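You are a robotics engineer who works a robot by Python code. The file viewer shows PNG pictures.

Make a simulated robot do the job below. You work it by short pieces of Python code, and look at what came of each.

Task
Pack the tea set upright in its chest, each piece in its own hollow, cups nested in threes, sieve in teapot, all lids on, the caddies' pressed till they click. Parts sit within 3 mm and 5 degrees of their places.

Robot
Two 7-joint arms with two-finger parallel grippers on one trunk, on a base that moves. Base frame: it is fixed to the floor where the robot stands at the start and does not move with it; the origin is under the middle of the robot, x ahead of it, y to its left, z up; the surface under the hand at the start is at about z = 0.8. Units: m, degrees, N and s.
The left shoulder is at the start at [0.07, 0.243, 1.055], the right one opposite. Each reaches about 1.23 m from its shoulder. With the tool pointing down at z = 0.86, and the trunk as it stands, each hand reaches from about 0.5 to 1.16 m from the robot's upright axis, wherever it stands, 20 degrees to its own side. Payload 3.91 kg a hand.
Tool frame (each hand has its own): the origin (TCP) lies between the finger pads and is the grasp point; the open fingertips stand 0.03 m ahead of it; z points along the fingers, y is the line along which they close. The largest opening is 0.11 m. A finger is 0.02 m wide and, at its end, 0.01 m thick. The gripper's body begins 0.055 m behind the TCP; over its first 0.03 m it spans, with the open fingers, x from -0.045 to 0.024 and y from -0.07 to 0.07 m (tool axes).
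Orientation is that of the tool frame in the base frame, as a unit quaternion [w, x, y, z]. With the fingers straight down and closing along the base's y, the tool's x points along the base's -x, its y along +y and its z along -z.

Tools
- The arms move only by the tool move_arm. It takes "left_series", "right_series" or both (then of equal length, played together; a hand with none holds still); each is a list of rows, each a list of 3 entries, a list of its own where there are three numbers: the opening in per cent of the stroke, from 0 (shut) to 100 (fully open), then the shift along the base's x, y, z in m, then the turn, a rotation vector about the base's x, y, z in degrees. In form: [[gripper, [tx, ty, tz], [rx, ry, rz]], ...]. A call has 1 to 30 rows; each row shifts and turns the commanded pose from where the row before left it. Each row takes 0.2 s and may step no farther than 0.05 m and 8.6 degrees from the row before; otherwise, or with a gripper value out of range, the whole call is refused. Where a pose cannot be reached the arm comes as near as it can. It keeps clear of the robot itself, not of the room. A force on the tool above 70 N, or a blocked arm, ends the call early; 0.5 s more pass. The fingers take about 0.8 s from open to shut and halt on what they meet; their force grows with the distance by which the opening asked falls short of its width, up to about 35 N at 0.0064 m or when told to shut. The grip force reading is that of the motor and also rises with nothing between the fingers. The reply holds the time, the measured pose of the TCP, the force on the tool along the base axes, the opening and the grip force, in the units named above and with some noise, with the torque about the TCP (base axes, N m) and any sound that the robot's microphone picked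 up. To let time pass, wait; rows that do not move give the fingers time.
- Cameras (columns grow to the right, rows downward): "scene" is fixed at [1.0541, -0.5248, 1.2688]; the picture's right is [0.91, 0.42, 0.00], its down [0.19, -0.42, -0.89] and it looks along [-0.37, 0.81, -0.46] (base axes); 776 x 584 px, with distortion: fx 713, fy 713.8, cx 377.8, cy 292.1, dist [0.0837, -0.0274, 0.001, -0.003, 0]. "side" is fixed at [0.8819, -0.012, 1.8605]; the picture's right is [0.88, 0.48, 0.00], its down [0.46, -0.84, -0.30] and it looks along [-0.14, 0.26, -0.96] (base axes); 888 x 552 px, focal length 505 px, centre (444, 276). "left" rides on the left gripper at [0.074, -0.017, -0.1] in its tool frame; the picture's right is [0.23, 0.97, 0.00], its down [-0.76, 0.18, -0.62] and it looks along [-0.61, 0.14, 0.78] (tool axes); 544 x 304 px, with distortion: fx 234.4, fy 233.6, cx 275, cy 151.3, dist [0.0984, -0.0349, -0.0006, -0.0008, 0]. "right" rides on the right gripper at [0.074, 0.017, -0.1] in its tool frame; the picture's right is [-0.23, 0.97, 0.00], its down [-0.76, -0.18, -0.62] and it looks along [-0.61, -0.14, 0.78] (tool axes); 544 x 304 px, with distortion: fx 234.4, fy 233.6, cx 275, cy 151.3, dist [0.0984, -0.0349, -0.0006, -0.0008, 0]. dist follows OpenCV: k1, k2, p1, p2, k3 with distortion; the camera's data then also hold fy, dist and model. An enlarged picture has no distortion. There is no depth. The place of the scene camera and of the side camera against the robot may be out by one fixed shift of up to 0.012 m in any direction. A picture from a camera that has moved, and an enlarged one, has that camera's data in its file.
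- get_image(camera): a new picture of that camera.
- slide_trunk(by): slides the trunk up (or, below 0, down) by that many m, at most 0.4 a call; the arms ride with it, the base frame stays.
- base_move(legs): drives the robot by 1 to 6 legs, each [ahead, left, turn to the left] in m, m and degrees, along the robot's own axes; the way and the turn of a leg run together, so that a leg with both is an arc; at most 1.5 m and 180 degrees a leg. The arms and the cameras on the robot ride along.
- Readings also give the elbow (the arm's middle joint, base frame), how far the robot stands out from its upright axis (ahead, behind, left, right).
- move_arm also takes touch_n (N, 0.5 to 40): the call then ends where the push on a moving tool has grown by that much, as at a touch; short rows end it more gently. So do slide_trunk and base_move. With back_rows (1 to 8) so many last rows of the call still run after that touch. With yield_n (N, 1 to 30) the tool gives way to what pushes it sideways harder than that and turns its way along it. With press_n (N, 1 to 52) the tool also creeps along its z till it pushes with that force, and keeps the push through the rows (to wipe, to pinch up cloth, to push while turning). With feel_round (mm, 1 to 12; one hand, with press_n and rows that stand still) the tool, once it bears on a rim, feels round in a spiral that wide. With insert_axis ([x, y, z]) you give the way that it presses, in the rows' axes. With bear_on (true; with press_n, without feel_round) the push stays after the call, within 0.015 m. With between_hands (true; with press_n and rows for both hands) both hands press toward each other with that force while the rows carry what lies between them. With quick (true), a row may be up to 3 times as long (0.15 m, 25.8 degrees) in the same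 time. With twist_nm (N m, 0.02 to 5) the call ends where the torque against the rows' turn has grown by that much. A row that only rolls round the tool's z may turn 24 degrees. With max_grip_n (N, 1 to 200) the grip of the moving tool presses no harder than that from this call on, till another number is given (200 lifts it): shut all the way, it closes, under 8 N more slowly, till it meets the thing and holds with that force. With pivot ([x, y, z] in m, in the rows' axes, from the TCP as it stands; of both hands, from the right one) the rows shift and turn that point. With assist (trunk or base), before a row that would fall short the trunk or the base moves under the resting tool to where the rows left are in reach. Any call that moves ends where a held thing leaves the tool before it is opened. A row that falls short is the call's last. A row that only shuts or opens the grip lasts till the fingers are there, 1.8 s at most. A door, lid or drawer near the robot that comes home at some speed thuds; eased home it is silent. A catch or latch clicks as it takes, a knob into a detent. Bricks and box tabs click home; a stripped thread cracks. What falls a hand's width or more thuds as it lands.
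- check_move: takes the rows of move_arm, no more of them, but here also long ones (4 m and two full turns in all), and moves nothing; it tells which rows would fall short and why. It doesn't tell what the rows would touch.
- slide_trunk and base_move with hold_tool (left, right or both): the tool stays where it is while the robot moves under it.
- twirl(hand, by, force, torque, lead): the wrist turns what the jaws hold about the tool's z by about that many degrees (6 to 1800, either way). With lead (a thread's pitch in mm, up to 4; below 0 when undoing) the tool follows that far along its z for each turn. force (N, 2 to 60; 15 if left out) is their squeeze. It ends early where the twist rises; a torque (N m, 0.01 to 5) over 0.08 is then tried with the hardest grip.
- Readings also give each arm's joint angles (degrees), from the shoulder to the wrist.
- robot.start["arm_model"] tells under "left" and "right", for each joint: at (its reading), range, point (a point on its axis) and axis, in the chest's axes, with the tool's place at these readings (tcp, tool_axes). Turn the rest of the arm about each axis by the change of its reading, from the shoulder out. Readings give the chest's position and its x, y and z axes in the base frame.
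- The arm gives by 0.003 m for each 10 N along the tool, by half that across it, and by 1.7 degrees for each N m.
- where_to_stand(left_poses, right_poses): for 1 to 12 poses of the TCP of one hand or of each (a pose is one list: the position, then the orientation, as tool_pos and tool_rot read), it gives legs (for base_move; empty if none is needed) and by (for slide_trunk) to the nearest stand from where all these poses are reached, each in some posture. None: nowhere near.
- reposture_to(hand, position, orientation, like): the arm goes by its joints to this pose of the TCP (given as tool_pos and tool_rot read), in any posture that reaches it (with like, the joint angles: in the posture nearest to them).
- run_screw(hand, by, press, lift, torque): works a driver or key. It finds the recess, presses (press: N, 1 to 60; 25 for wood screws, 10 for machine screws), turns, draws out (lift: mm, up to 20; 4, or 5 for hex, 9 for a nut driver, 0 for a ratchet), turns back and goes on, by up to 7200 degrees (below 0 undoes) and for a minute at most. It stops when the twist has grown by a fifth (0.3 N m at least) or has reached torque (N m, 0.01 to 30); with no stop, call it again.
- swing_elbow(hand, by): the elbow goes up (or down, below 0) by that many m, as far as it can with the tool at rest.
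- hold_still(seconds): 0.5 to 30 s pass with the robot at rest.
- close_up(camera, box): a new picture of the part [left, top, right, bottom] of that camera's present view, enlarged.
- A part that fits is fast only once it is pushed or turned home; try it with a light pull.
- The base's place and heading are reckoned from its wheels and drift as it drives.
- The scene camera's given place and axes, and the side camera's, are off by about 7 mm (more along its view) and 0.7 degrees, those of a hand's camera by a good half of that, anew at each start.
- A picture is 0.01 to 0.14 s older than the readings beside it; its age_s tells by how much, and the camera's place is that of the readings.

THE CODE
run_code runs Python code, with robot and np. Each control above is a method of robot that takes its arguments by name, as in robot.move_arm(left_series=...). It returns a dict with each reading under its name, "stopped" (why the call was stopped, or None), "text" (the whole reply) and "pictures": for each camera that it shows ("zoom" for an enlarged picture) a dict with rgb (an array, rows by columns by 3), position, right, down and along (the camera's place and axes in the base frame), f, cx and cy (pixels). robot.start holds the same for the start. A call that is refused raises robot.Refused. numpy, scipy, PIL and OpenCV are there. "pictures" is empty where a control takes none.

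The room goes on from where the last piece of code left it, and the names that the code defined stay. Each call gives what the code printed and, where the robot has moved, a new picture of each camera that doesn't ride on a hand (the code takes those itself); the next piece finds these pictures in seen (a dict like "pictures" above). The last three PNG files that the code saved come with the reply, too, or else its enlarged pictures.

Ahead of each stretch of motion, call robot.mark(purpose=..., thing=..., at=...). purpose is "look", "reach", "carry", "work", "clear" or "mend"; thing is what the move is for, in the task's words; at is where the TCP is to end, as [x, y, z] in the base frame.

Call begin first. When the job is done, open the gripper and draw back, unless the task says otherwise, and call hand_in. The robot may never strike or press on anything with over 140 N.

Request:
begin()

```text
The code runs in /workdir/runs/start0.
time_s: 0.0
left_tool_pos: [0.546, 0.4107, 1.0962]
left_tool_rot: [0.001, -0.001, 1.0, -0.001]
left_wrist_force: [1.1, 0.5, 0.2]
left_torque: [0.03, -0.01, -0.02]
left_opening: 0.1104
left_grip_force: 0.1
left_joint angles: [87.1, 73.8, -56.1, 125.1, 107.9, -115.3, 55.1]
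left_elbow: [0.2496, 0.7526, 1.0666]
right_tool_pos: [0.7112, 0.0097, 1.1352]
right_tool_rot: [0.0, 0.0, 1.0, -0.001]
right_wrist_force: [-0.6, -0.9, -0.1]
right_torque: [0.04, 0.01, 0.01]
right_opening: 0.1097
right_grip_force: 0.1
right_joint angles: [94.7, 23.4, -65.2, 99.1, -81.2, 115.3, -101.5]
right_elbow: [0.5747, -0.4244, 1.1113]
trunk travel left (down, up): [-0.5, 0.44]
robot x, y, heading: [-0.0012, 0.0013, -0.1]
stands out: [0.766, 0.27, 0.848, 0.512]
chest position: [0.0096, 0.0039, 1.0542]
chest axes: [[1.0, 0.0, -0.0087], [0.0, 1.0, -0.0031], [0.0087, 0.0031, 1.0]]
at 0 s; pictures: scene, side
```

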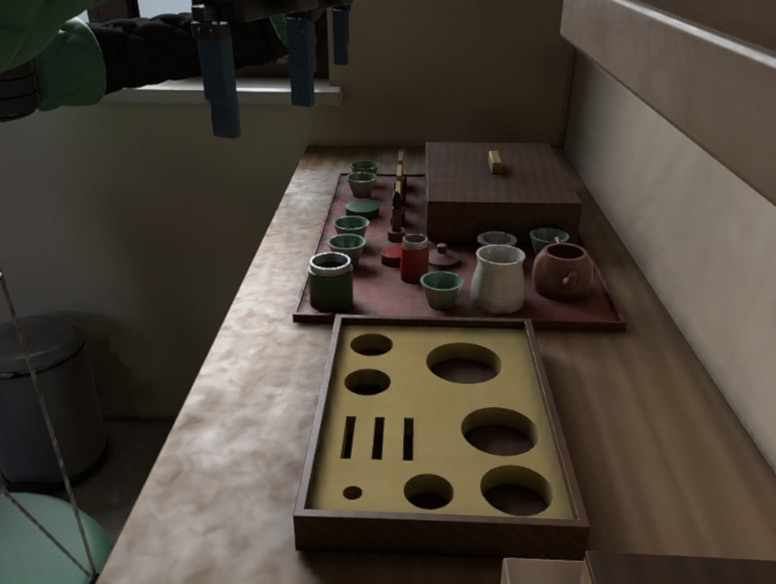

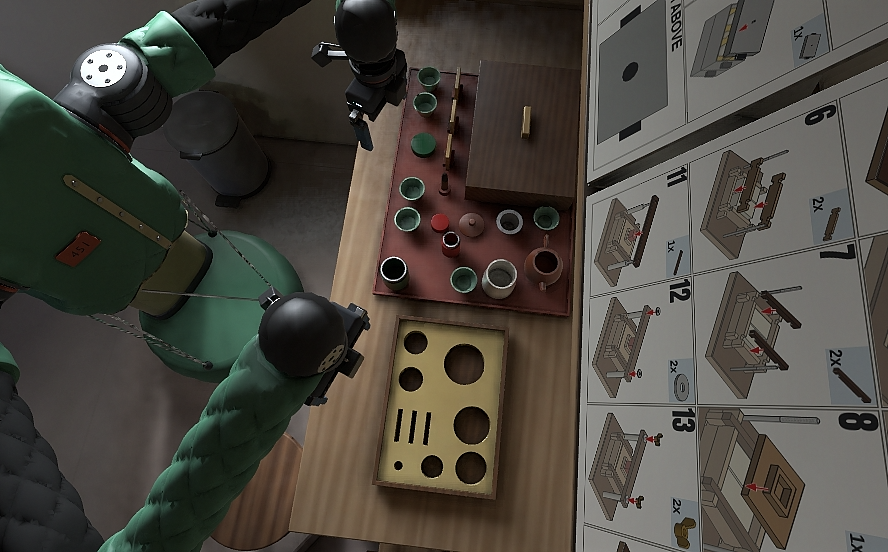

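```python
import numpy as np, cv2
from PIL import Image
print(robot.start.keys())
for k,v in robot.start.items():
    if k not in ('pictures','text'): print(k, v)
for k,v in robot.start['pictures'].items():
    print(k,{a:b for a,b in v.items() if a!='rgb'})
r=robot.close_up(camera='side',box=[360,40,600,330])
print(r['text']); print({a:b for a,b in r['pictures']['zoom'].items() if a!='rgb'}, r['pictures']['zoom']['rgb'].shape)
r=robot.close_up(camera='scene',box=[280,130,640,340])
r=robot.close_up(camera='side',box=[350,300,540,510])
```

```text
dict_keys(['stopped', 'text', 'time_s', 'left_tool_pos', 'left_tool_rot', 'left_wrist_force', 'left_torque', 'left_opening', 'left_grip_force', 'left_joint angles', 'left_elbow', 'right_tool_pos', 'right_tool_rot', 'right_wrist_force', 'right_torque', 'right_opening', 'right_grip_force', 'right_joint angles', 'right_elbow', 'trunk travel left (down, up)', 'robot x, y, heading', 'stands out', 'chest position', 'chest axes', 'pictures', 'arm_model'])
stopped None
time_s 0.0
left_tool_pos [0.546, 0.4107, 1.0962]
left_tool_rot [0.001, -0.001, 1.0, -0.001]
left_wrist_force [1.1, 0.5, 0.2]
left_torque [0.03, -0.01, -0.02]
left_opening 0.1104
left_grip_force 0.1
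left_joint angles [87.1, 73.8, -56.1, 125.1, 107.9, -115.3, 55.1]
left_elbow [0.2496, 0.7526, 1.0666]
right_tool_pos [0.7112, 0.0097, 1.1352]
right_tool_rot [0.0, 0.0, 1.0, -0.001]
right_wrist_force [-0.6, -0.9, -0.1]
right_torque [0.04, 0.01, 0.01]
right_opening 0.1097
right_grip_force 0.1
right_joint angles [94.7, 23.4, -65.2, 99.1, -81.2, 115.3, -101.5]
right_elbow [0.5747, -0.4244, 1.1113]
trunk travel left (down, up) [-0.5, 0.44]
robot x, y, heading [-0.0012, 0.0013, -0.1]
stands out [0.766, 0.27, 0.848, 0.512]
chest position [0.0096, 0.0039, 1.0542]
chest axes [[1.0, 0.0, -0.0087], [0.0, 1.0, -0.0031], [0.0087, 0.0031, 1.0]]
arm_model {'left': {'at': [87.13, 73.82, -56.07, 125.06, 107.89, -115.31, 55.07], 'range': [[-66.0, 170.0], [-23.0, 147.0], [-147.0, 147.0], [2.0, 144.0], [-164.0, 164.0], [-115.0, 115.0], [-172.0, 172.0]], 'point': [[0.0608, 0.1526, 0.0017], [0.0608, 0.2393, 0.002], [0.1059, 0.3951, 0.0006], [0.2417, 0.75, 0.0168], [0.3492, 0.6557, 0.0971], [0.5226, 0.4038, 0.2444], [0.5236, 0.404, 0.1894]], 'axis': [[0.0, -1.0, -0.0031], [0.0413, -0.0031, 0.9991], [-0.2783, -0.9605, 0.0086], [0.5014, -0.1529, -0.8516], [-0.5107, 0.7422, -0.434], [-0.8187, -0.574, -0.0182], [-0.019, -0.0046, 0.9998]], 'slides': [False, False, False, False, False, False, False], 'tcp': [0.5262, 0.4046, 0.0544], 'tool_axes': [[-0.9998, -0.0017, -0.019], [-0.0018, 1.0, 0.0046], [0.019, 0.0046, -0.9998]]}, 'right': {'at': [94.7, 23.4, -65.21, 99.07, -81.24, 115.27, -101.48], 'range': [[-66.0, 170.0], [-23.0, 147.0], [-147.0, 147.0], [2.0, 144.0], [-164.0, 164.0], [-115.0, 115.0], [-172.0, 172.0]], 'point': [[0.0608, -0.1591, 0.0008], [0.0608, -0.2457, 0.0005], [0.2091, -0.3102, 0.0138], [0.567, -0.4297, 0.0617], [0.63, -0.2982, 0.1367], [0.6887, 0.0019, 0.2841], [0.6896, 0.0022, 0.2291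]], 'axis': [[0.0, -1.0, -0.0031], [0.0906, 0.0031, -0.9959], [0.914, -0.3973, 0.082], [-0.2481, -0.3875, 0.8879], [0.1728, 0.8841, 0.4342], [-0.9799, 0.1991, -0.0154], [0.0167, 0.0048, -0.9998]], 'slides': [False, False, False, False, False, False, False], 'tcp': [0.6918, 0.0028, 0.0941], 'tool_axes': [[-0.9999, 0.0001, -0.0167], [0.0, 1.0, 0.0048], [0.0167, 0.0048, -0.9998]]}}
scene {'position': array([ 1.0541, -0.5248,  1.2688]), 'right': array([0.9085, 0.4179, 0.    ]), 'down': array([ 0.1911, -0.4154, -0.8894]), 'along': array([-0.3716,  0.808 , -0.4572]), 'f': 713.0, 'cx': 377.8, 'cy': 292.1, 'fy': 713.8, 'dist': array([ 0.0837, -0.0274,  0.001 , -0.003 ,  0.    ]), 'model': 'radial', 'age_s': 0.066}
right {'position': array([0.6372, 0.0258, 1.2363]), 'right': array([ 0.2266,  0.974 , -0.0023]), 'down': array([ 0.7621, -0.1759,  0.6231]), 'along': array([ 0.6065, -0.143 , -0.7822]), 'f': 234.4, 'cx': 275.0, 'cy': 151.3, 'fy': 233.6, 'dist': array([ 0.0984, -0.0349, -0.0006, -0.0008,  0.    ]), 'model': 'radial', 'age_s': 0.027}
left {'position': array([0.4708, 0.3949, 1.1952]), 'right': array([-0.2285,  0.9735, -0.0015]), 'down': array([0.7602, 0.1795, 0.6245]), 'along': array([ 0.6082,  0.1416, -0.7811]), 'f': 234.4, 'cx': 275.0, 'cy': 151.3, 'fy': 233.6, 'dist': array([ 0.0984, -0.0349, -0.0006, -0.0008,  0.    ]), 'model': 'radial', 'age_s': 0.049}
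side {'position': array([ 0.8819, -0.012 ,  1.8605]), 'right': array([0.8777, 0.4792, 0.    ]), 'down': array([ 0.4578, -0.8386, -0.2953]), 'along': array([-0.1415,  0.2592, -0.9554]), 'f': 505.3, 'cx': 444.0, 'cy': 276.0, 'age_s': 0.082}
1.90 times; it has an f, cx and cy of its own
{'position': array([ 0.8819, -0.012 ,  1.8605]), 'right': array([0.8777, 0.4792, 0.    ]), 'down': array([ 0.4578, -0.8386, -0.2953]), 'along': array([-0.1415,  0.2592, -0.9554]), 'f': 961.8, 'cx': 375.5, 'cy': 449.2, 'age_s': 0.082} (552, 888, 3)
at 0 s; pictures: 002_zoom.png, 003_zoom.png, 004_zoom.png
```

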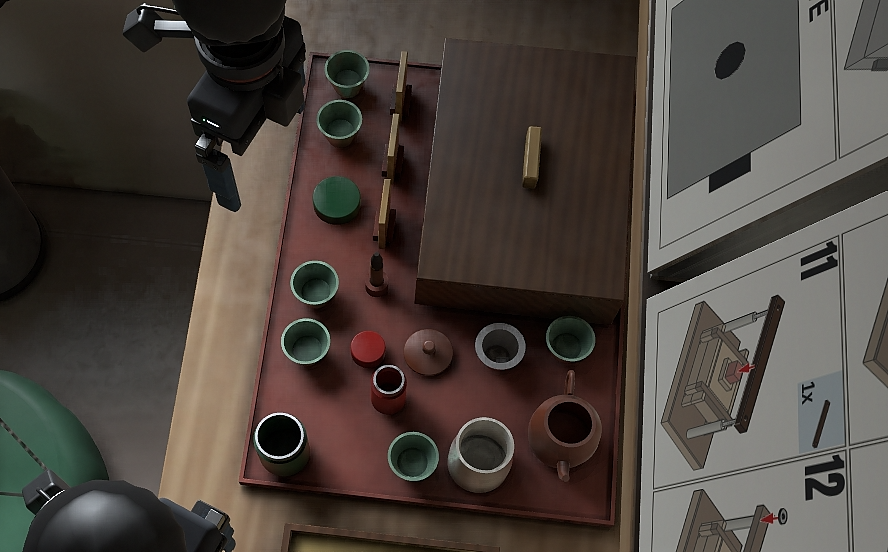

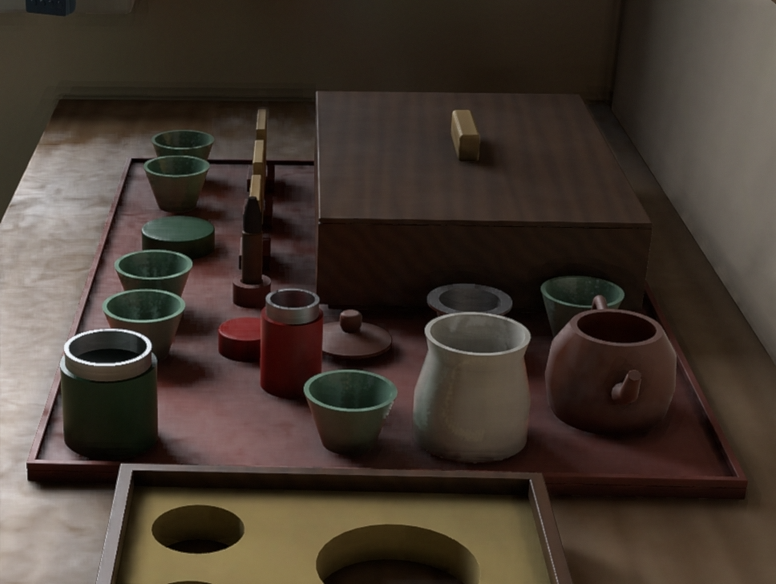

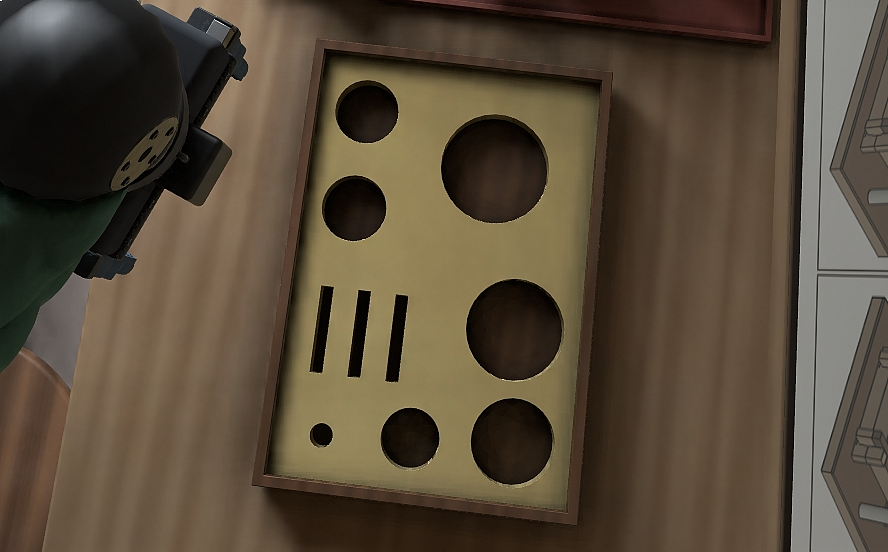

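```python
import os
def save(name,p,gain=1.0,gamma=0.7):
    im=p['rgb'] if isinstance(p,dict) else p
    im=(np.clip((im/255.0*gain),0,1)**gamma*255).astype(np.uint8)
    Image.fromarray(im).save(name)
Z={}
def zoom(key,cam,box,gain=1.3,gamma=0.7):
    r=robot.close_up(camera=cam,box=box); p=r['pictures']['zoom']; Z[key]=p; save(key+'.png',p,gain,gamma); return p
zoom('s1','scene',[335,135,455,275])
zoom('t1','side',[400,55,500,205])
zoom('s2','scene',[410,205,620,325])
```

```text
at 0 s; pictures: s1.png, t1.png, s2.png
```

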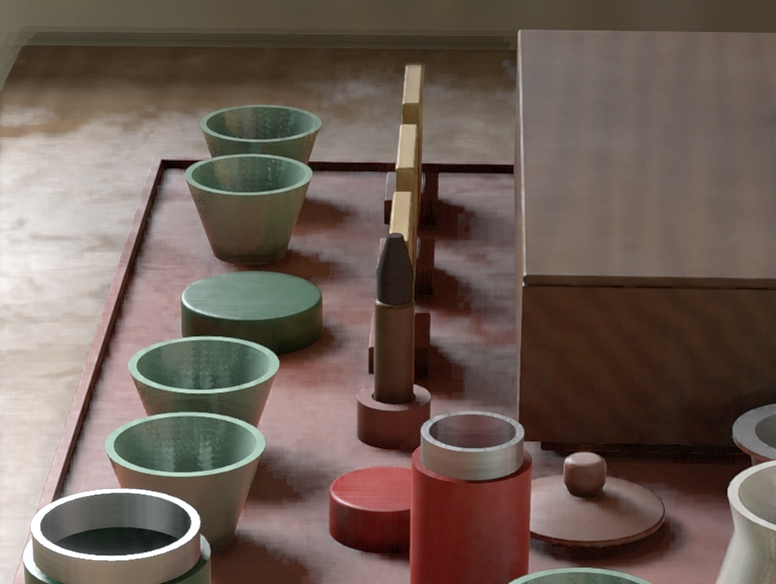

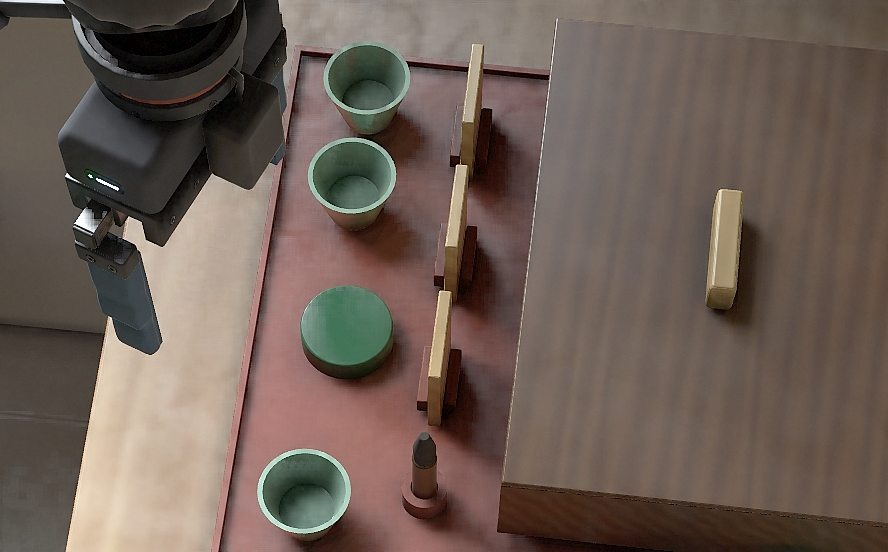

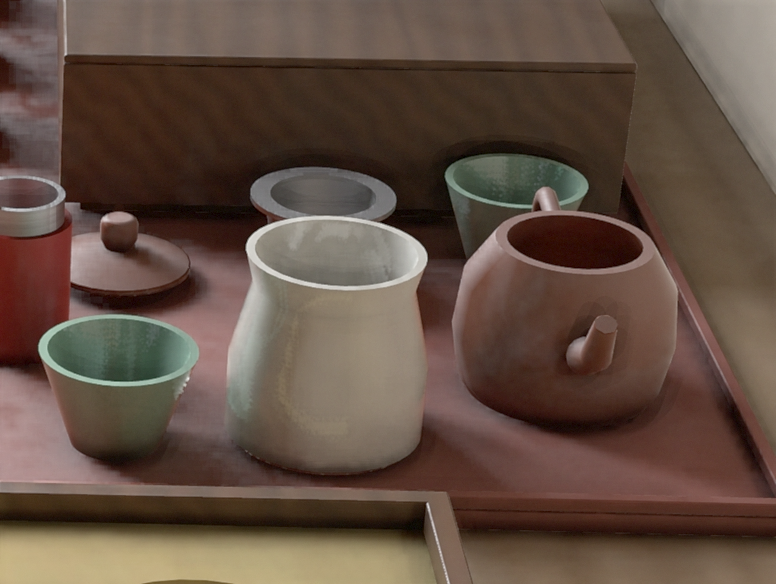

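```python
P0={}
for c in ['left','right']:
    p=robot.get_image(camera=c)['pictures'][c]; P0[c]=p
    save('h_'+c+'.png',cv2.resize(p['rgb'],None,fx=2,fy=2,interpolation=cv2.INTER_CUBIC),1.2,0.8)
P0['scene']=robot.start['pictures']['scene'];P0['side']=robot.start['pictures']['side']
zoom('t2','side',[420,190,580,310])
```

```text
at 0 s; pictures: h_left.png, h_right.png, t2.png
```

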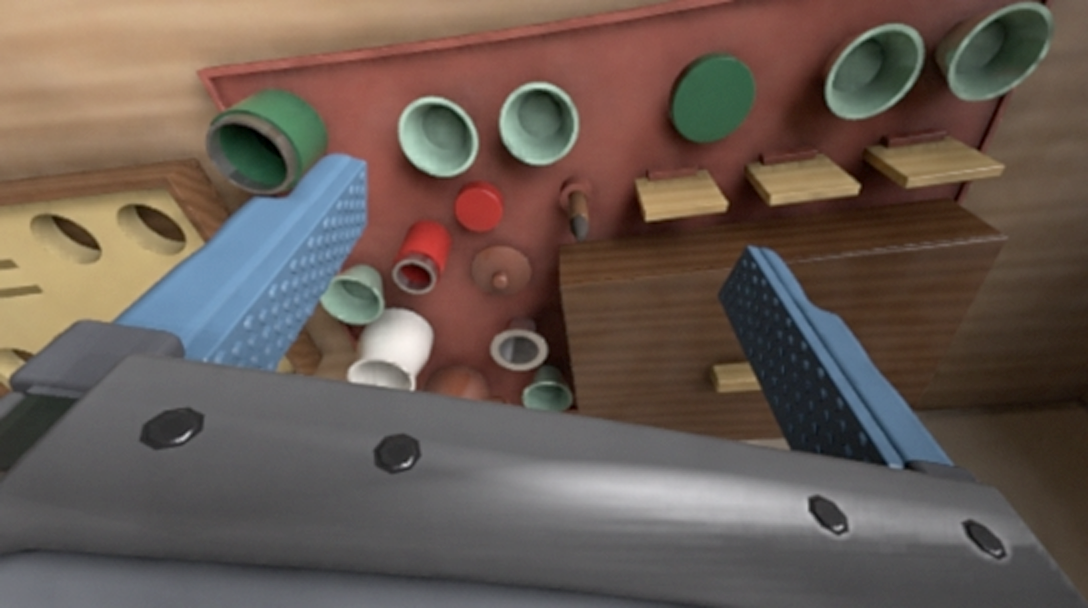

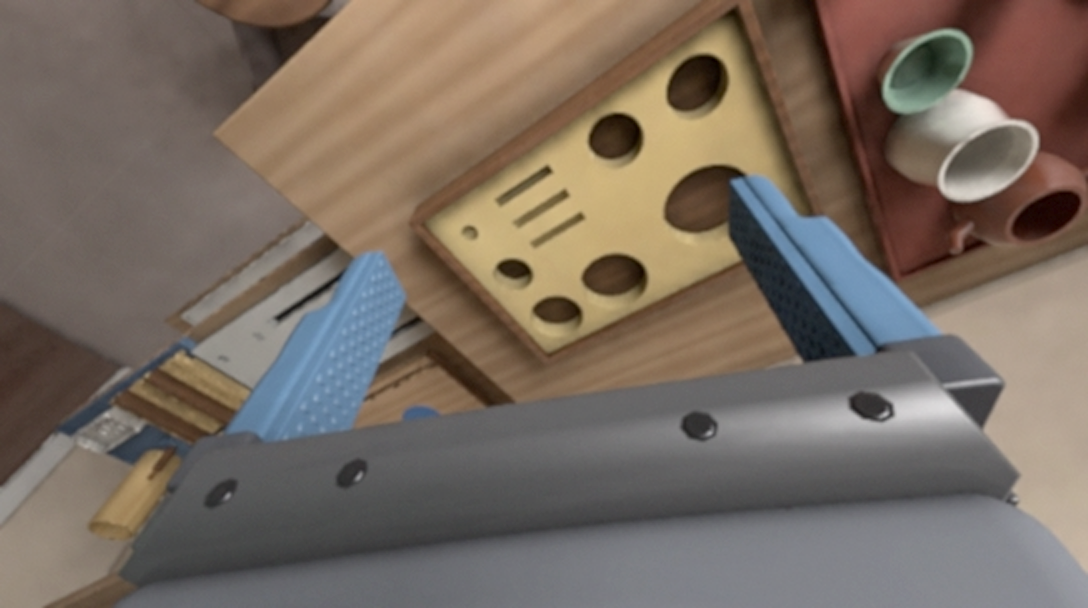

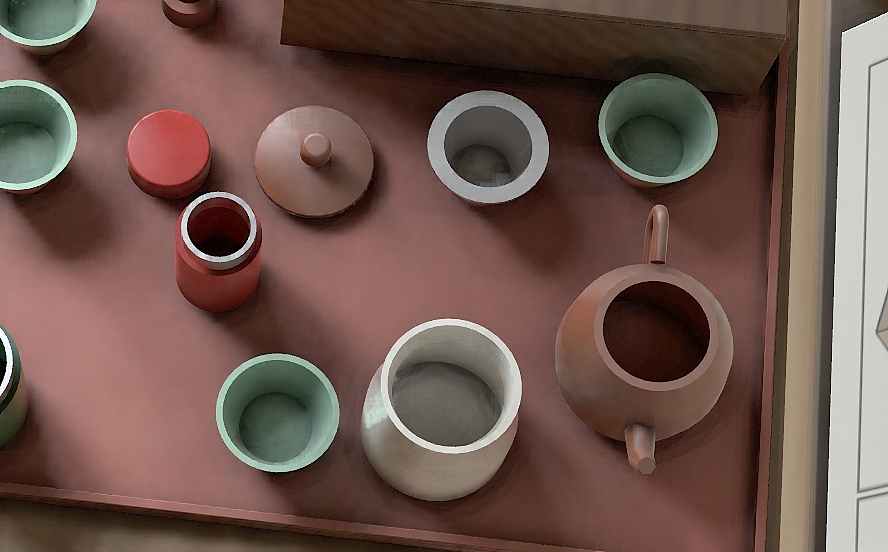

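```python
from scipy.spatial.transform import Rotation as Rot
from scipy.optimize import least_squares
from scipy.ndimage import map_coordinates, gaussian_filter
def camR(p):
    R=np.array([p['right'],p['down'],p['along']],float)
    U,_,Vt=np.linalg.svd(R); return U@Vt
def proj(p,X):
    X=np.atleast_2d(np.array(X,float)); c=(X-p['position'])@camR(p).T
    x=c[:,0]/c[:,2]; y=c[:,1]/c[:,2]
    if 'dist' in p and p['dist'] is not None:
        k1,k2,p1,p2,k3=p['dist']; r2=x*x+y*y; d=1+k1*r2+k2*r2*r2+k3*r2**3
        x,y=x*d+2*p1*x*y+p2*(r2+2*x*x), y*d+p1*(r2+2*y*y)+2*p2*x*y
    return np.stack([p['f']*x+p['cx'],p.get('fy',p['f'])*y+p['cy']],1)
def norm_xy(p,uv):
    uv=np.atleast_2d(np.array(uv,float))
    xd=(uv[:,0]-p['cx'])/p['f']; yd=(uv[:,1]-p['cy'])/p.get('fy',p['f']); x,y=xd.copy(),yd.copy()
    if 'dist' in p and p['dist'] is not None:
        k1,k2,p1,p2,k3=p['dist']
        for _ in range(30):
            r2=x*x+y*y; d=1+k1*r2+k2*r2*r2+k3*r2**3
            x,y=(xd-2*p1*x*y-p2*(r2+2*x*x))/d,(yd-p1*(r2+2*y*y)-2*p2*x*y)/d
    return np.stack([x,y,np.ones_like(x)],1)
def ray(p,uv):
    d=norm_xy(p,uv)@camR(p); return d/np.linalg.norm(d,axis=1,keepdims=True)
def onz(p,uv,z):
    d=ray(p,uv); t=(z-p['position'][2])/d[:,2]; return p['position']+d*t[:,None]
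def tri(*obs):
    A=np.zeros((3,3));b=np.zeros(3)
    for p,uv in obs:
        d=ray(p,uv)[0];M=np.eye(3)-np.outer(d,d);A+=M;b+=M@p['position']
    X=np.linalg.solve(A,b)
    e=[np.linalg.norm(np.cross(X-p['position'],ray(p,uv)[0])) for p,uv in obs]
    return X,np.array(e)
np.set_printoptions(precision=4,suppress=True,linewidth=150)
zoom('t3','side',[365,308,520,505],1.2,0.8)
zoom('s3','scene',[285,305,600,560],1.3,0.8)
zoom('s4','scene',[285,215,470,335],1.3,0.7)
```

```text
at 0 s; pictures: t3.png, s3.png, s4.png
```

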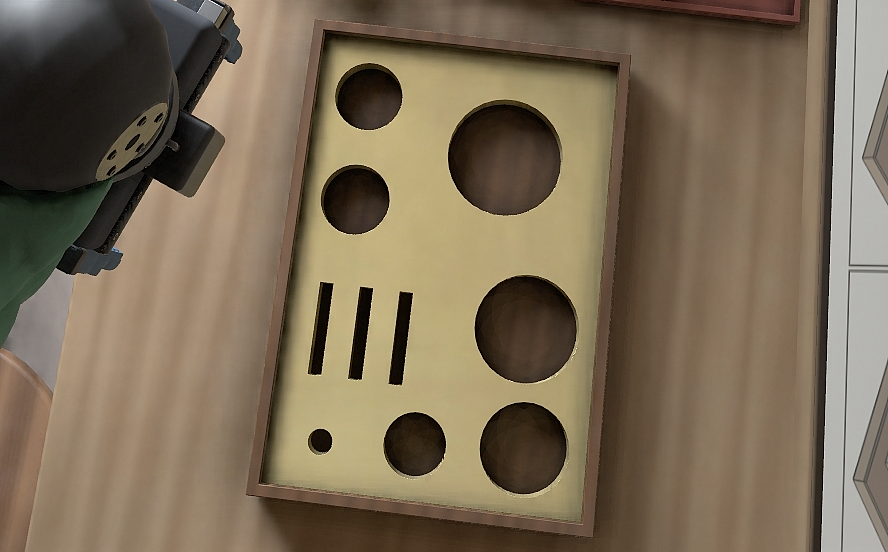

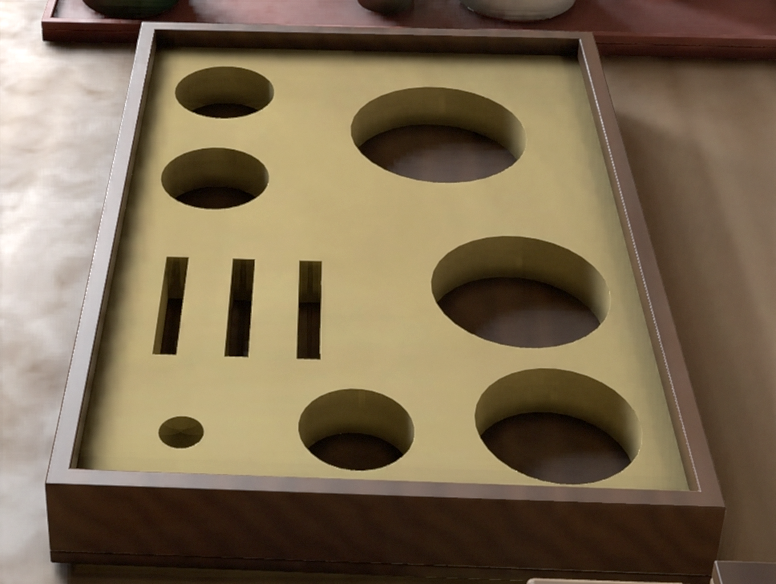

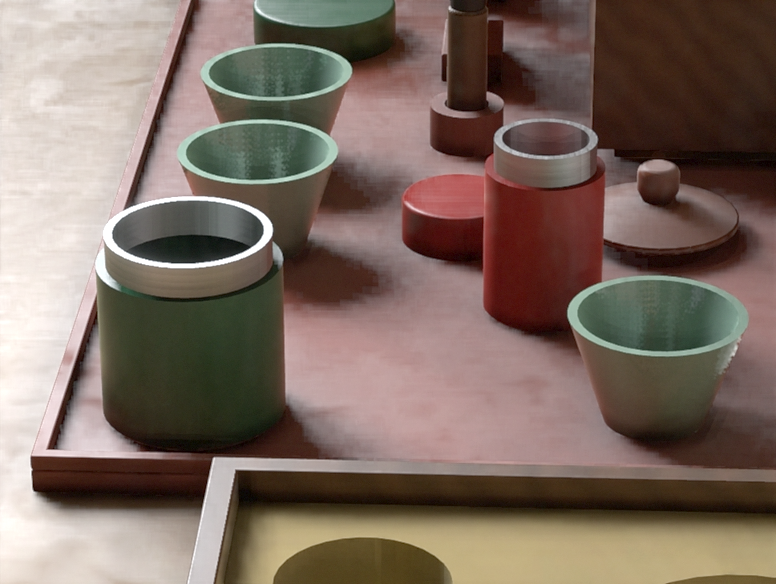

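```python
t3,s3,t2,s2,t1,s1,s4=[Z[k] for k in ['t3','s3','t2','s2','t1','s1','s4']]
cs=[]
for a,b in [((315,19),(142,22)),((631,55),(593,32)),((593,536),(724,507)),((246,494),(46,483))]:
    X,e=tri((t3,a),(s3,b)); print(X,e); cs.append(X)
cs=np.array(cs)
for i in range(4):
    d=cs[(i+1)%4]-cs[i]; print(np.linalg.norm(d),np.degrees(np.arctan2(d[1],d[0])))
for n,a,b in [('hc1',(369,96),(224,92)),('hc2',(355,200),(215,178)),('hpot',(505,157),(438,134)),('hjug',(526,329),(521,291)),('hg',(523,448),(558,425)),('hr',(415,444),(356,429)),('hb',(320,441),(181,432))]:
    print(n,*tri((t3,a),(s3,b)))
for n,a,b in [('cup',(t2,(278,412)),(s2,(119,350))),('jug',(t2,(452,386)),(s2,(336,252))),('pot',(t2,(657,327)),(s2,(575,242))),('sieve',(t2,(488,147)),(s2,(323,194))),('cup',(t2,(658,128)),(s2,(516,181))),('knob',(t2,(316,146)),(s2,(119,216))),('red',(t2,(219,227)),(s4,(546,139))),('redlid',(t2,(168,148)),(s1,(383,490))),('glid',(t1,(346,325)),(s1,(252,295))),('cup',(t1,(366,77)),(s1,(260,122))),('cup',(t1,(352,175)),(s1,(248,174))),('cup',(t1,(304,491)),(s1,(203,363))),('brush',(t1,(424,436)),(s1,(395,236))),('lidc',(t1,(501,482)),(s1,(524,277))),('lidc',(t1,(556,19)),(s1,(518,30)))]:
    print(n,*tri(a,b))
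```

```text
[0.6882 0.1439 0.8476] [0.0021 0.0021]
[0.9047 0.2307 0.848 ] [0.0038 0.0038]
[ 1.0263 -0.07    0.8417] [0.0032 0.0032]
[ 0.8092 -0.1579  0.8419] [0.0013 0.0013]
0.23323894058743 21.844111833143852
0.3244425384809037 -67.97423893209796
0.23428703024699102 -157.95564742464308
0.32524775620207974 111.84083729818038
hc1 [0.7494 0.1149 0.8363] [0.0021 0.0021]
hc2 [0.7774 0.0454 0.8357] [0.0022 0.0022]
hpot [0.8578 0.1236 0.8356] [0.0031 0.0031]
hjug [0.9267 0.0259 0.8339] [0.0035 0.0035]
hg [ 0.9612 -0.0439  0.8321] [0.0036 0.0036]
hr [ 0.8941 -0.077   0.8318] [0.0022 0.0022]
hb [ 0.8359 -0.1063  0.8324] [0.0017 0.0017]
cup [0.7757 0.2756 0.8522] [0.0032 0.0032]
jug [0.8412 0.3126 0.8873] [0.0033 0.0033]
pot [0.9098 0.3859 0.8743] [0.0044 0.0044]
sieve [0.8023 0.4365 0.8549] [0.0039 0.0039]
cup [0.8685 0.4839 0.854 ] [0.0043 0.0043]
knob [0.7294 0.4021 0.8458] [0.0034 0.0034]
red [0.7143 0.3321 0.8797] [0.0031 0.0031]
redlid [0.665  0.3723 0.8329] [0.0026 0.0026]
glid [0.5377 0.5262 0.8354] [0.0035 0.0035]
cup [0.4679 0.6792 0.8577] [0.0038 0.0038]
cup [0.4952 0.611  0.8566] [0.0033 0.0033]
cup [0.577  0.4049 0.8553] [0.0027 0.0027]
brush [0.6343 0.4507 0.899 ] [0.0032 0.0032]
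lidc [0.6859 0.4499 0.8909] [0.0037 0.0037]
lidc [0.5669 0.7486 0.8947] [0.004 0.004]
at 0 s; pictures: none, as the robot has not moved
```

```python
def pose_of(r,h='left'):
    q=r[h+'_tool_rot']; return np.array(r[h+'_tool_pos'],float), Rot.from_quat([q[1],q[2],q[3],q[0]])
r=robot.close_up(camera='left',box=[90,20,330,215]); print(r.keys()); print(r['text'])
zoom('l1','left',[90,25,330,210],1.1,0.9)
zoom('l2','left',[300,0,540,135],1.1,0.9)
zoom('r1','right',[195,0,430,185],1.1,0.9)
for k in ['l1','l2','r1']: print({a:b for a,b in Z[k].items() if a!='rgb'})
```

```text
dict_keys(['stopped', 'text', '1.61 times; it has an f, cx and cy of its own', 'pictures'])
1.61 times; it has an f, cx and cy of its own
{'position': array([0.4708, 0.3949, 1.1952]), 'right': array([-0.2285,  0.9735, -0.0015]), 'down': array([0.7602, 0.1795, 0.6245]), 'along': array([ 0.6082,  0.1416, -0.7811]), 'f': 397.0, 'cx': 375.1, 'cy': 208.4, 'age_s': 0.049}
{'position': array([0.4708, 0.3949, 1.1952]), 'right': array([-0.2285,  0.9735, -0.0015]), 'down': array([0.7602, 0.1795, 0.6245]), 'along': array([ 0.6082,  0.1416, -0.7811]), 'f': 547.9, 'cx': -47.5, 'cy': 342.7, 'age_s': 0.049}
{'position': array([0.6372, 0.0258, 1.2363]), 'right': array([ 0.2266,  0.974 , -0.0023]), 'down': array([ 0.7621, -0.1759,  0.6231]), 'along': array([ 0.6065, -0.143 , -0.7822]), 'f': 399.5, 'cx': 211.5, 'cy': 249.7, 'age_s': 0.027}
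at 0 s; pictures: l1.png, l2.png, r1.png
```

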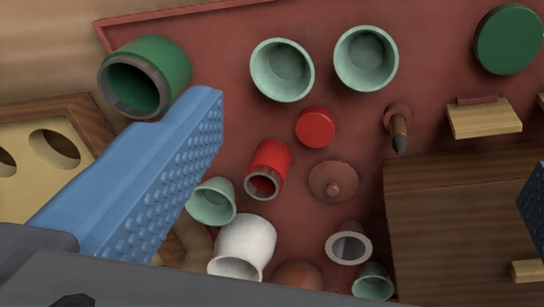

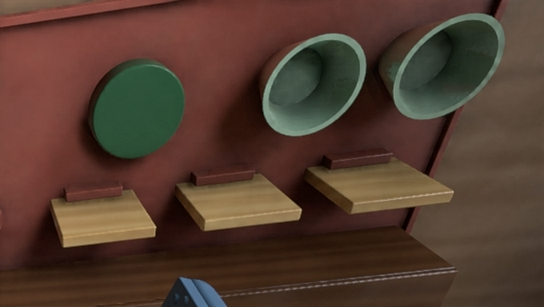

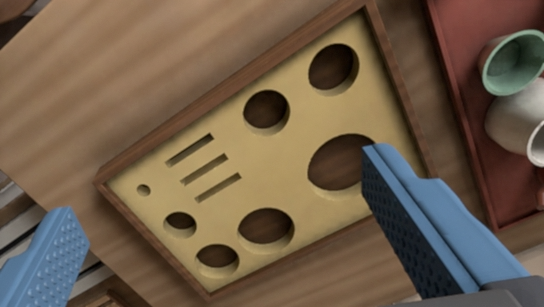

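```python
SIZE={'scene':(776,584),'side':(888,552),'left':(544,304),'right':(544,304)}
def mosaic(cam,box,S=4.0):
    W,H=SIZE[cam]; base=P0[cam]; f=base['f']*S
    l,t,r_,b=box
    cor=norm_xy(base,[(l,t),(r_,t),(l,b),(r_,b),((l+r_)/2,t),((l+r_)/2,b),(l,(t+b)/2),(r_,(t+b)/2)])
    x0,y0=cor[:,0].min(),cor[:,1].min(); x1,y1=cor[:,0].max(),cor[:,1].max()
    w,h=int((x1-x0)*f),int((y1-y0)*f); cx,cy=-x0*f,-y0*f
    acc=np.zeros((h,w,3),np.float32); wt=np.zeros((h,w),np.float32)
    tw,th=W/S,H/S
    nx=max(1,int(np.ceil((r_-l-tw*0.12)/(tw*0.85)))); ny=max(1,int(np.ceil((b-t-th*0.12)/(th*0.85))))
    xs=np.linspace(l,r_-tw,nx) if nx>1 else [(l+r_-tw)/2]; ys=np.linspace(t,b-th,ny) if ny>1 else [(t+b-th)/2]
    for x in xs:
        for y in ys:
            x=min(max(x,0),W-tw); y=min(max(y,0),H-th)
            p=robot.close_up(camera=cam,box=[float(x),float(y),float(x+tw),float(y+th)])['pictures']['zoom']
            s=f/p['f']; M=np.array([[s,0,(0.5-p['cx'])*s+cx-0.5],[0,s,(0.5-p['cy'])*s+cy-0.5]])
            hh,ww=p['rgb'].shape[:2]
            wx=np.minimum(np.arange(ww),np.arange(ww)[::-1]);wy=np.minimum(np.arange(hh),np.arange(hh)[::-1])
            m=np.clip((np.minimum(wx[None,:],wy[:,None])-1)/25.0,0,1).astype(np.float32)**2
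            im=cv2.warpAffine(p['rgb'].astype(np.float32),M,(w,h),flags=cv2.INTER_LINEAR,borderMode=cv2.BORDER_REPLICATE); mm=cv2.warpAffine(m,M,(w,h))
            acc+=im*mm[...,None]; wt+=mm
    rgb=(acc/np.maximum(wt,1e-6)[...,None]).clip(0,255).astype(np.uint8)
    return dict(rgb=rgb,valid=wt>0.01,position=p['position'],right=p['right'],down=p['down'],along=p['along'],f=f,cx=cx-0.5,cy=cy-0.5,cam=cam)
import time
t=time.time()
M={}
M['side0']=mosaic('side',[355,45,595,515],5); print(time.time()-t)
M['scene0']=mosaic('scene',[280,130,640,565],4); print(time.time()-t)
M['left0']=mosaic('left',[0,0,544,235],3)
M['right0']=mosaic('right',[100,0,544,215],3); print(time.time()-t)
for k in M: print(k,M[k]['rgb'].shape)
save('a.png',M['left0'],1.1,0.9);save('b.png',M['right0'],1.1,0.9);save('c.png',M['scene0'],1.3,0.7)
```

```text
16.52567481994629
35.46155023574829
50.96926307678223
side0 (2350, 1200, 3)
scene0 (1721, 1430, 3)
left0 (689, 1528, 3)
right0 (629, 1259, 3)
at 0 s; pictures: a.png, b.png, c.png
```

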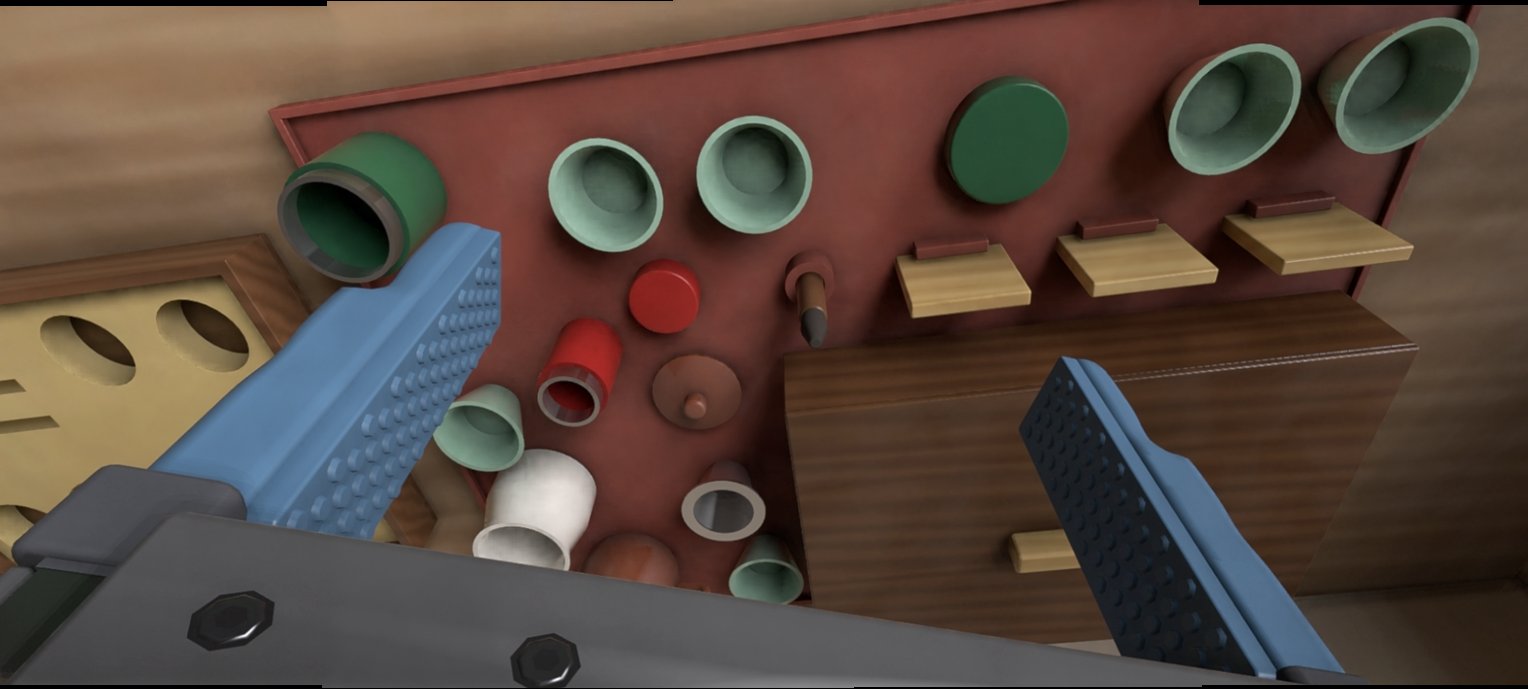

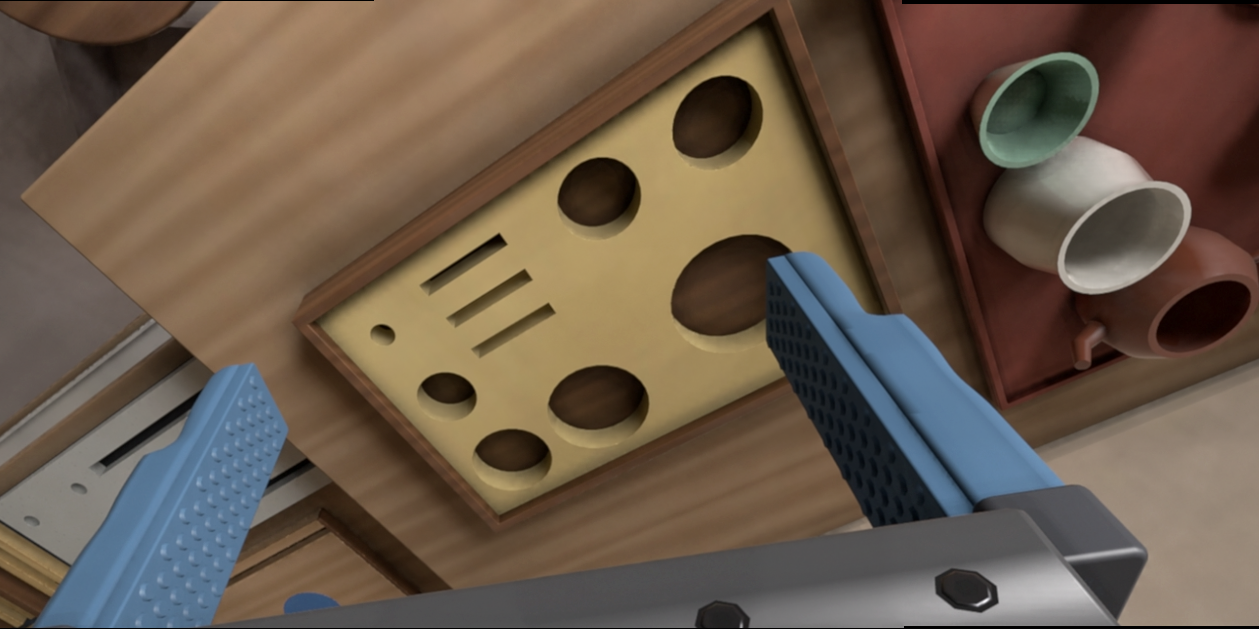

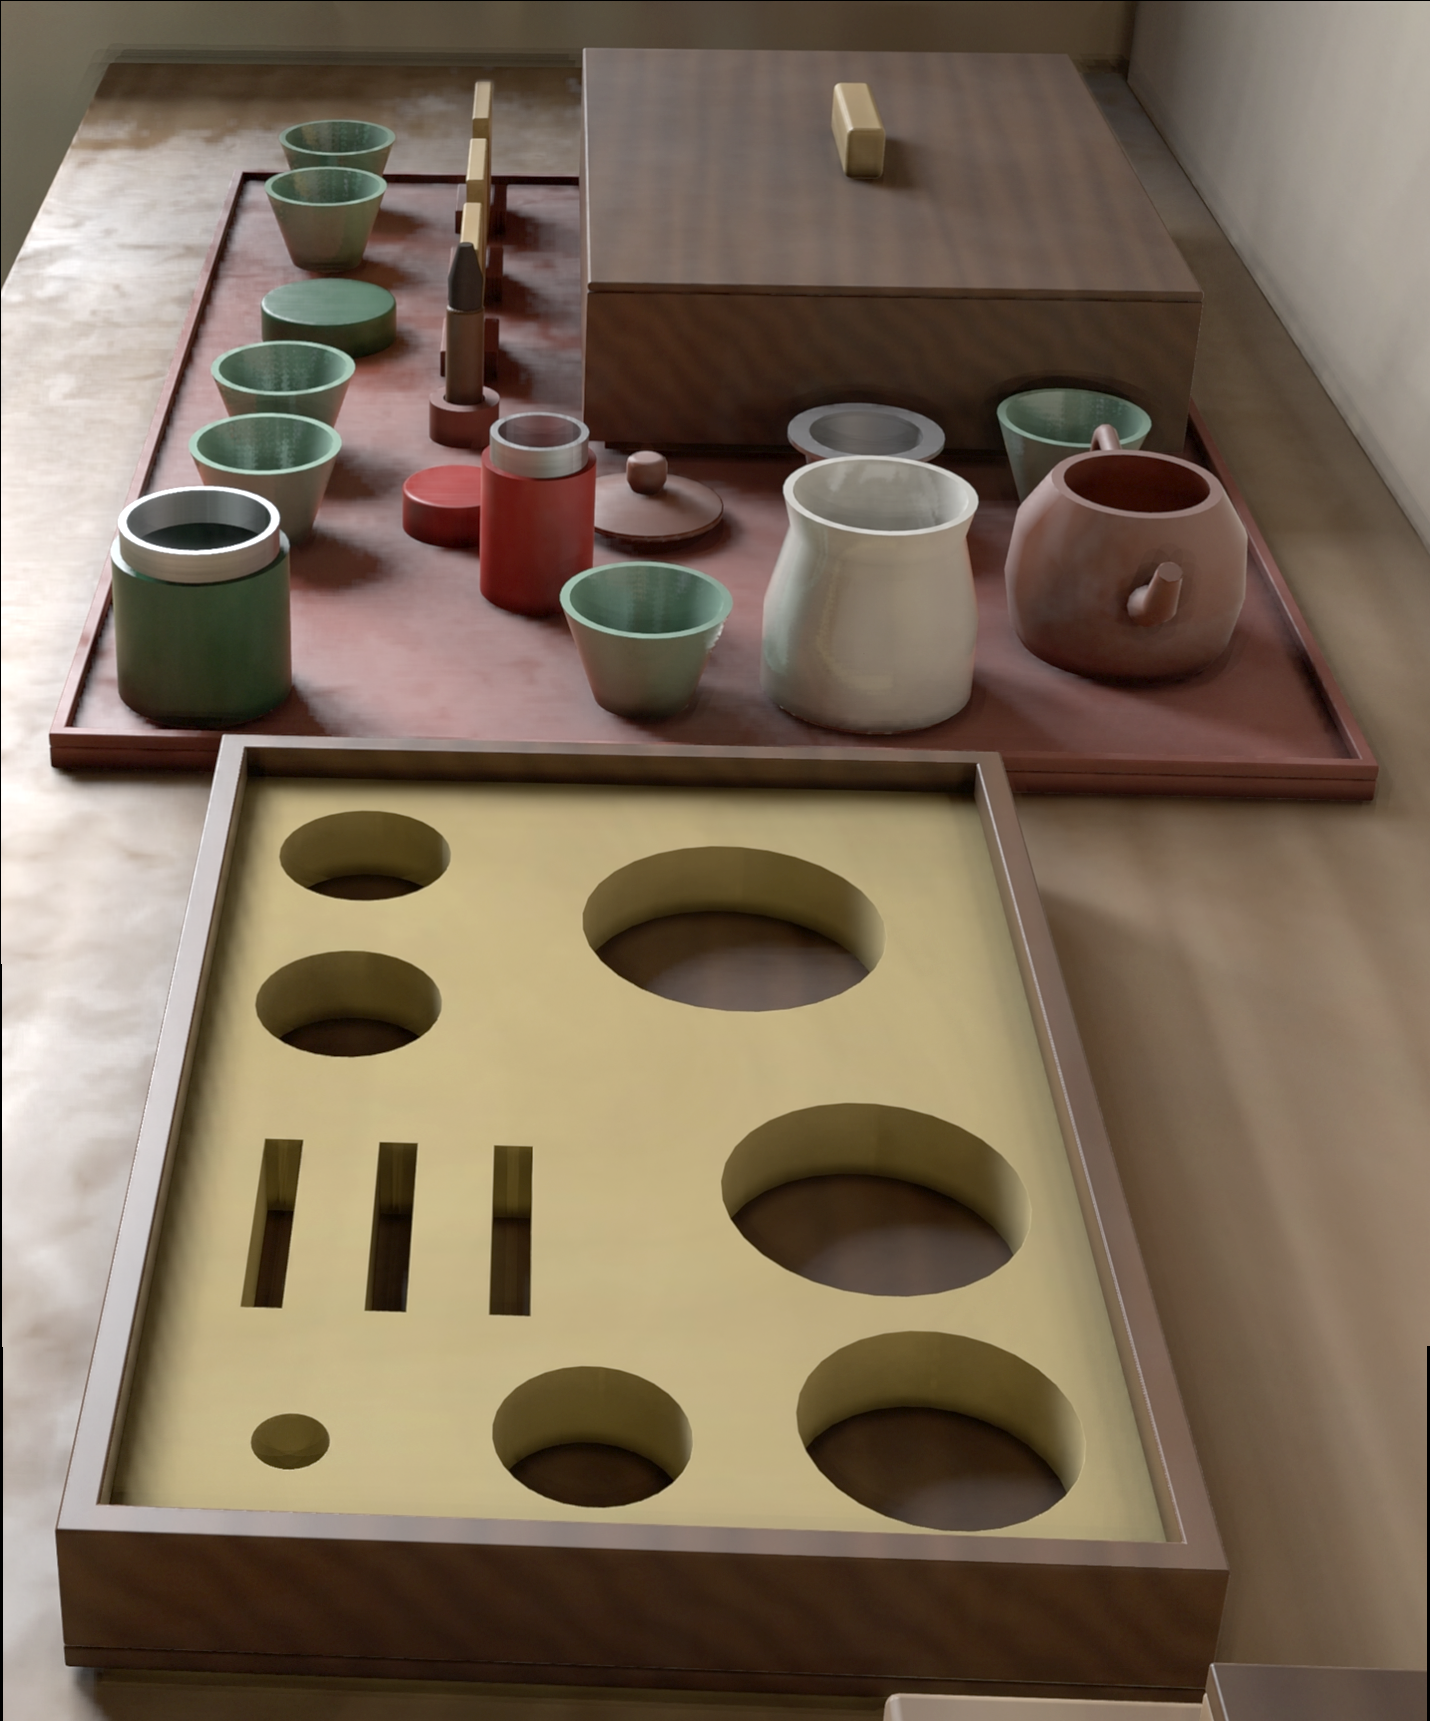

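```python
save('a.png',M['side0']['rgb'][:1400],1.3,0.75);save('b.png',M['side0']['rgb'][1300:],1.1,0.9)
M['scene0f']=mosaic('scene',[175,0,369,146],4); save('c.png',M['scene0f'],2.0,0.6)
```

```text
at 0 s; pictures: a.png, b.png, c.png
```

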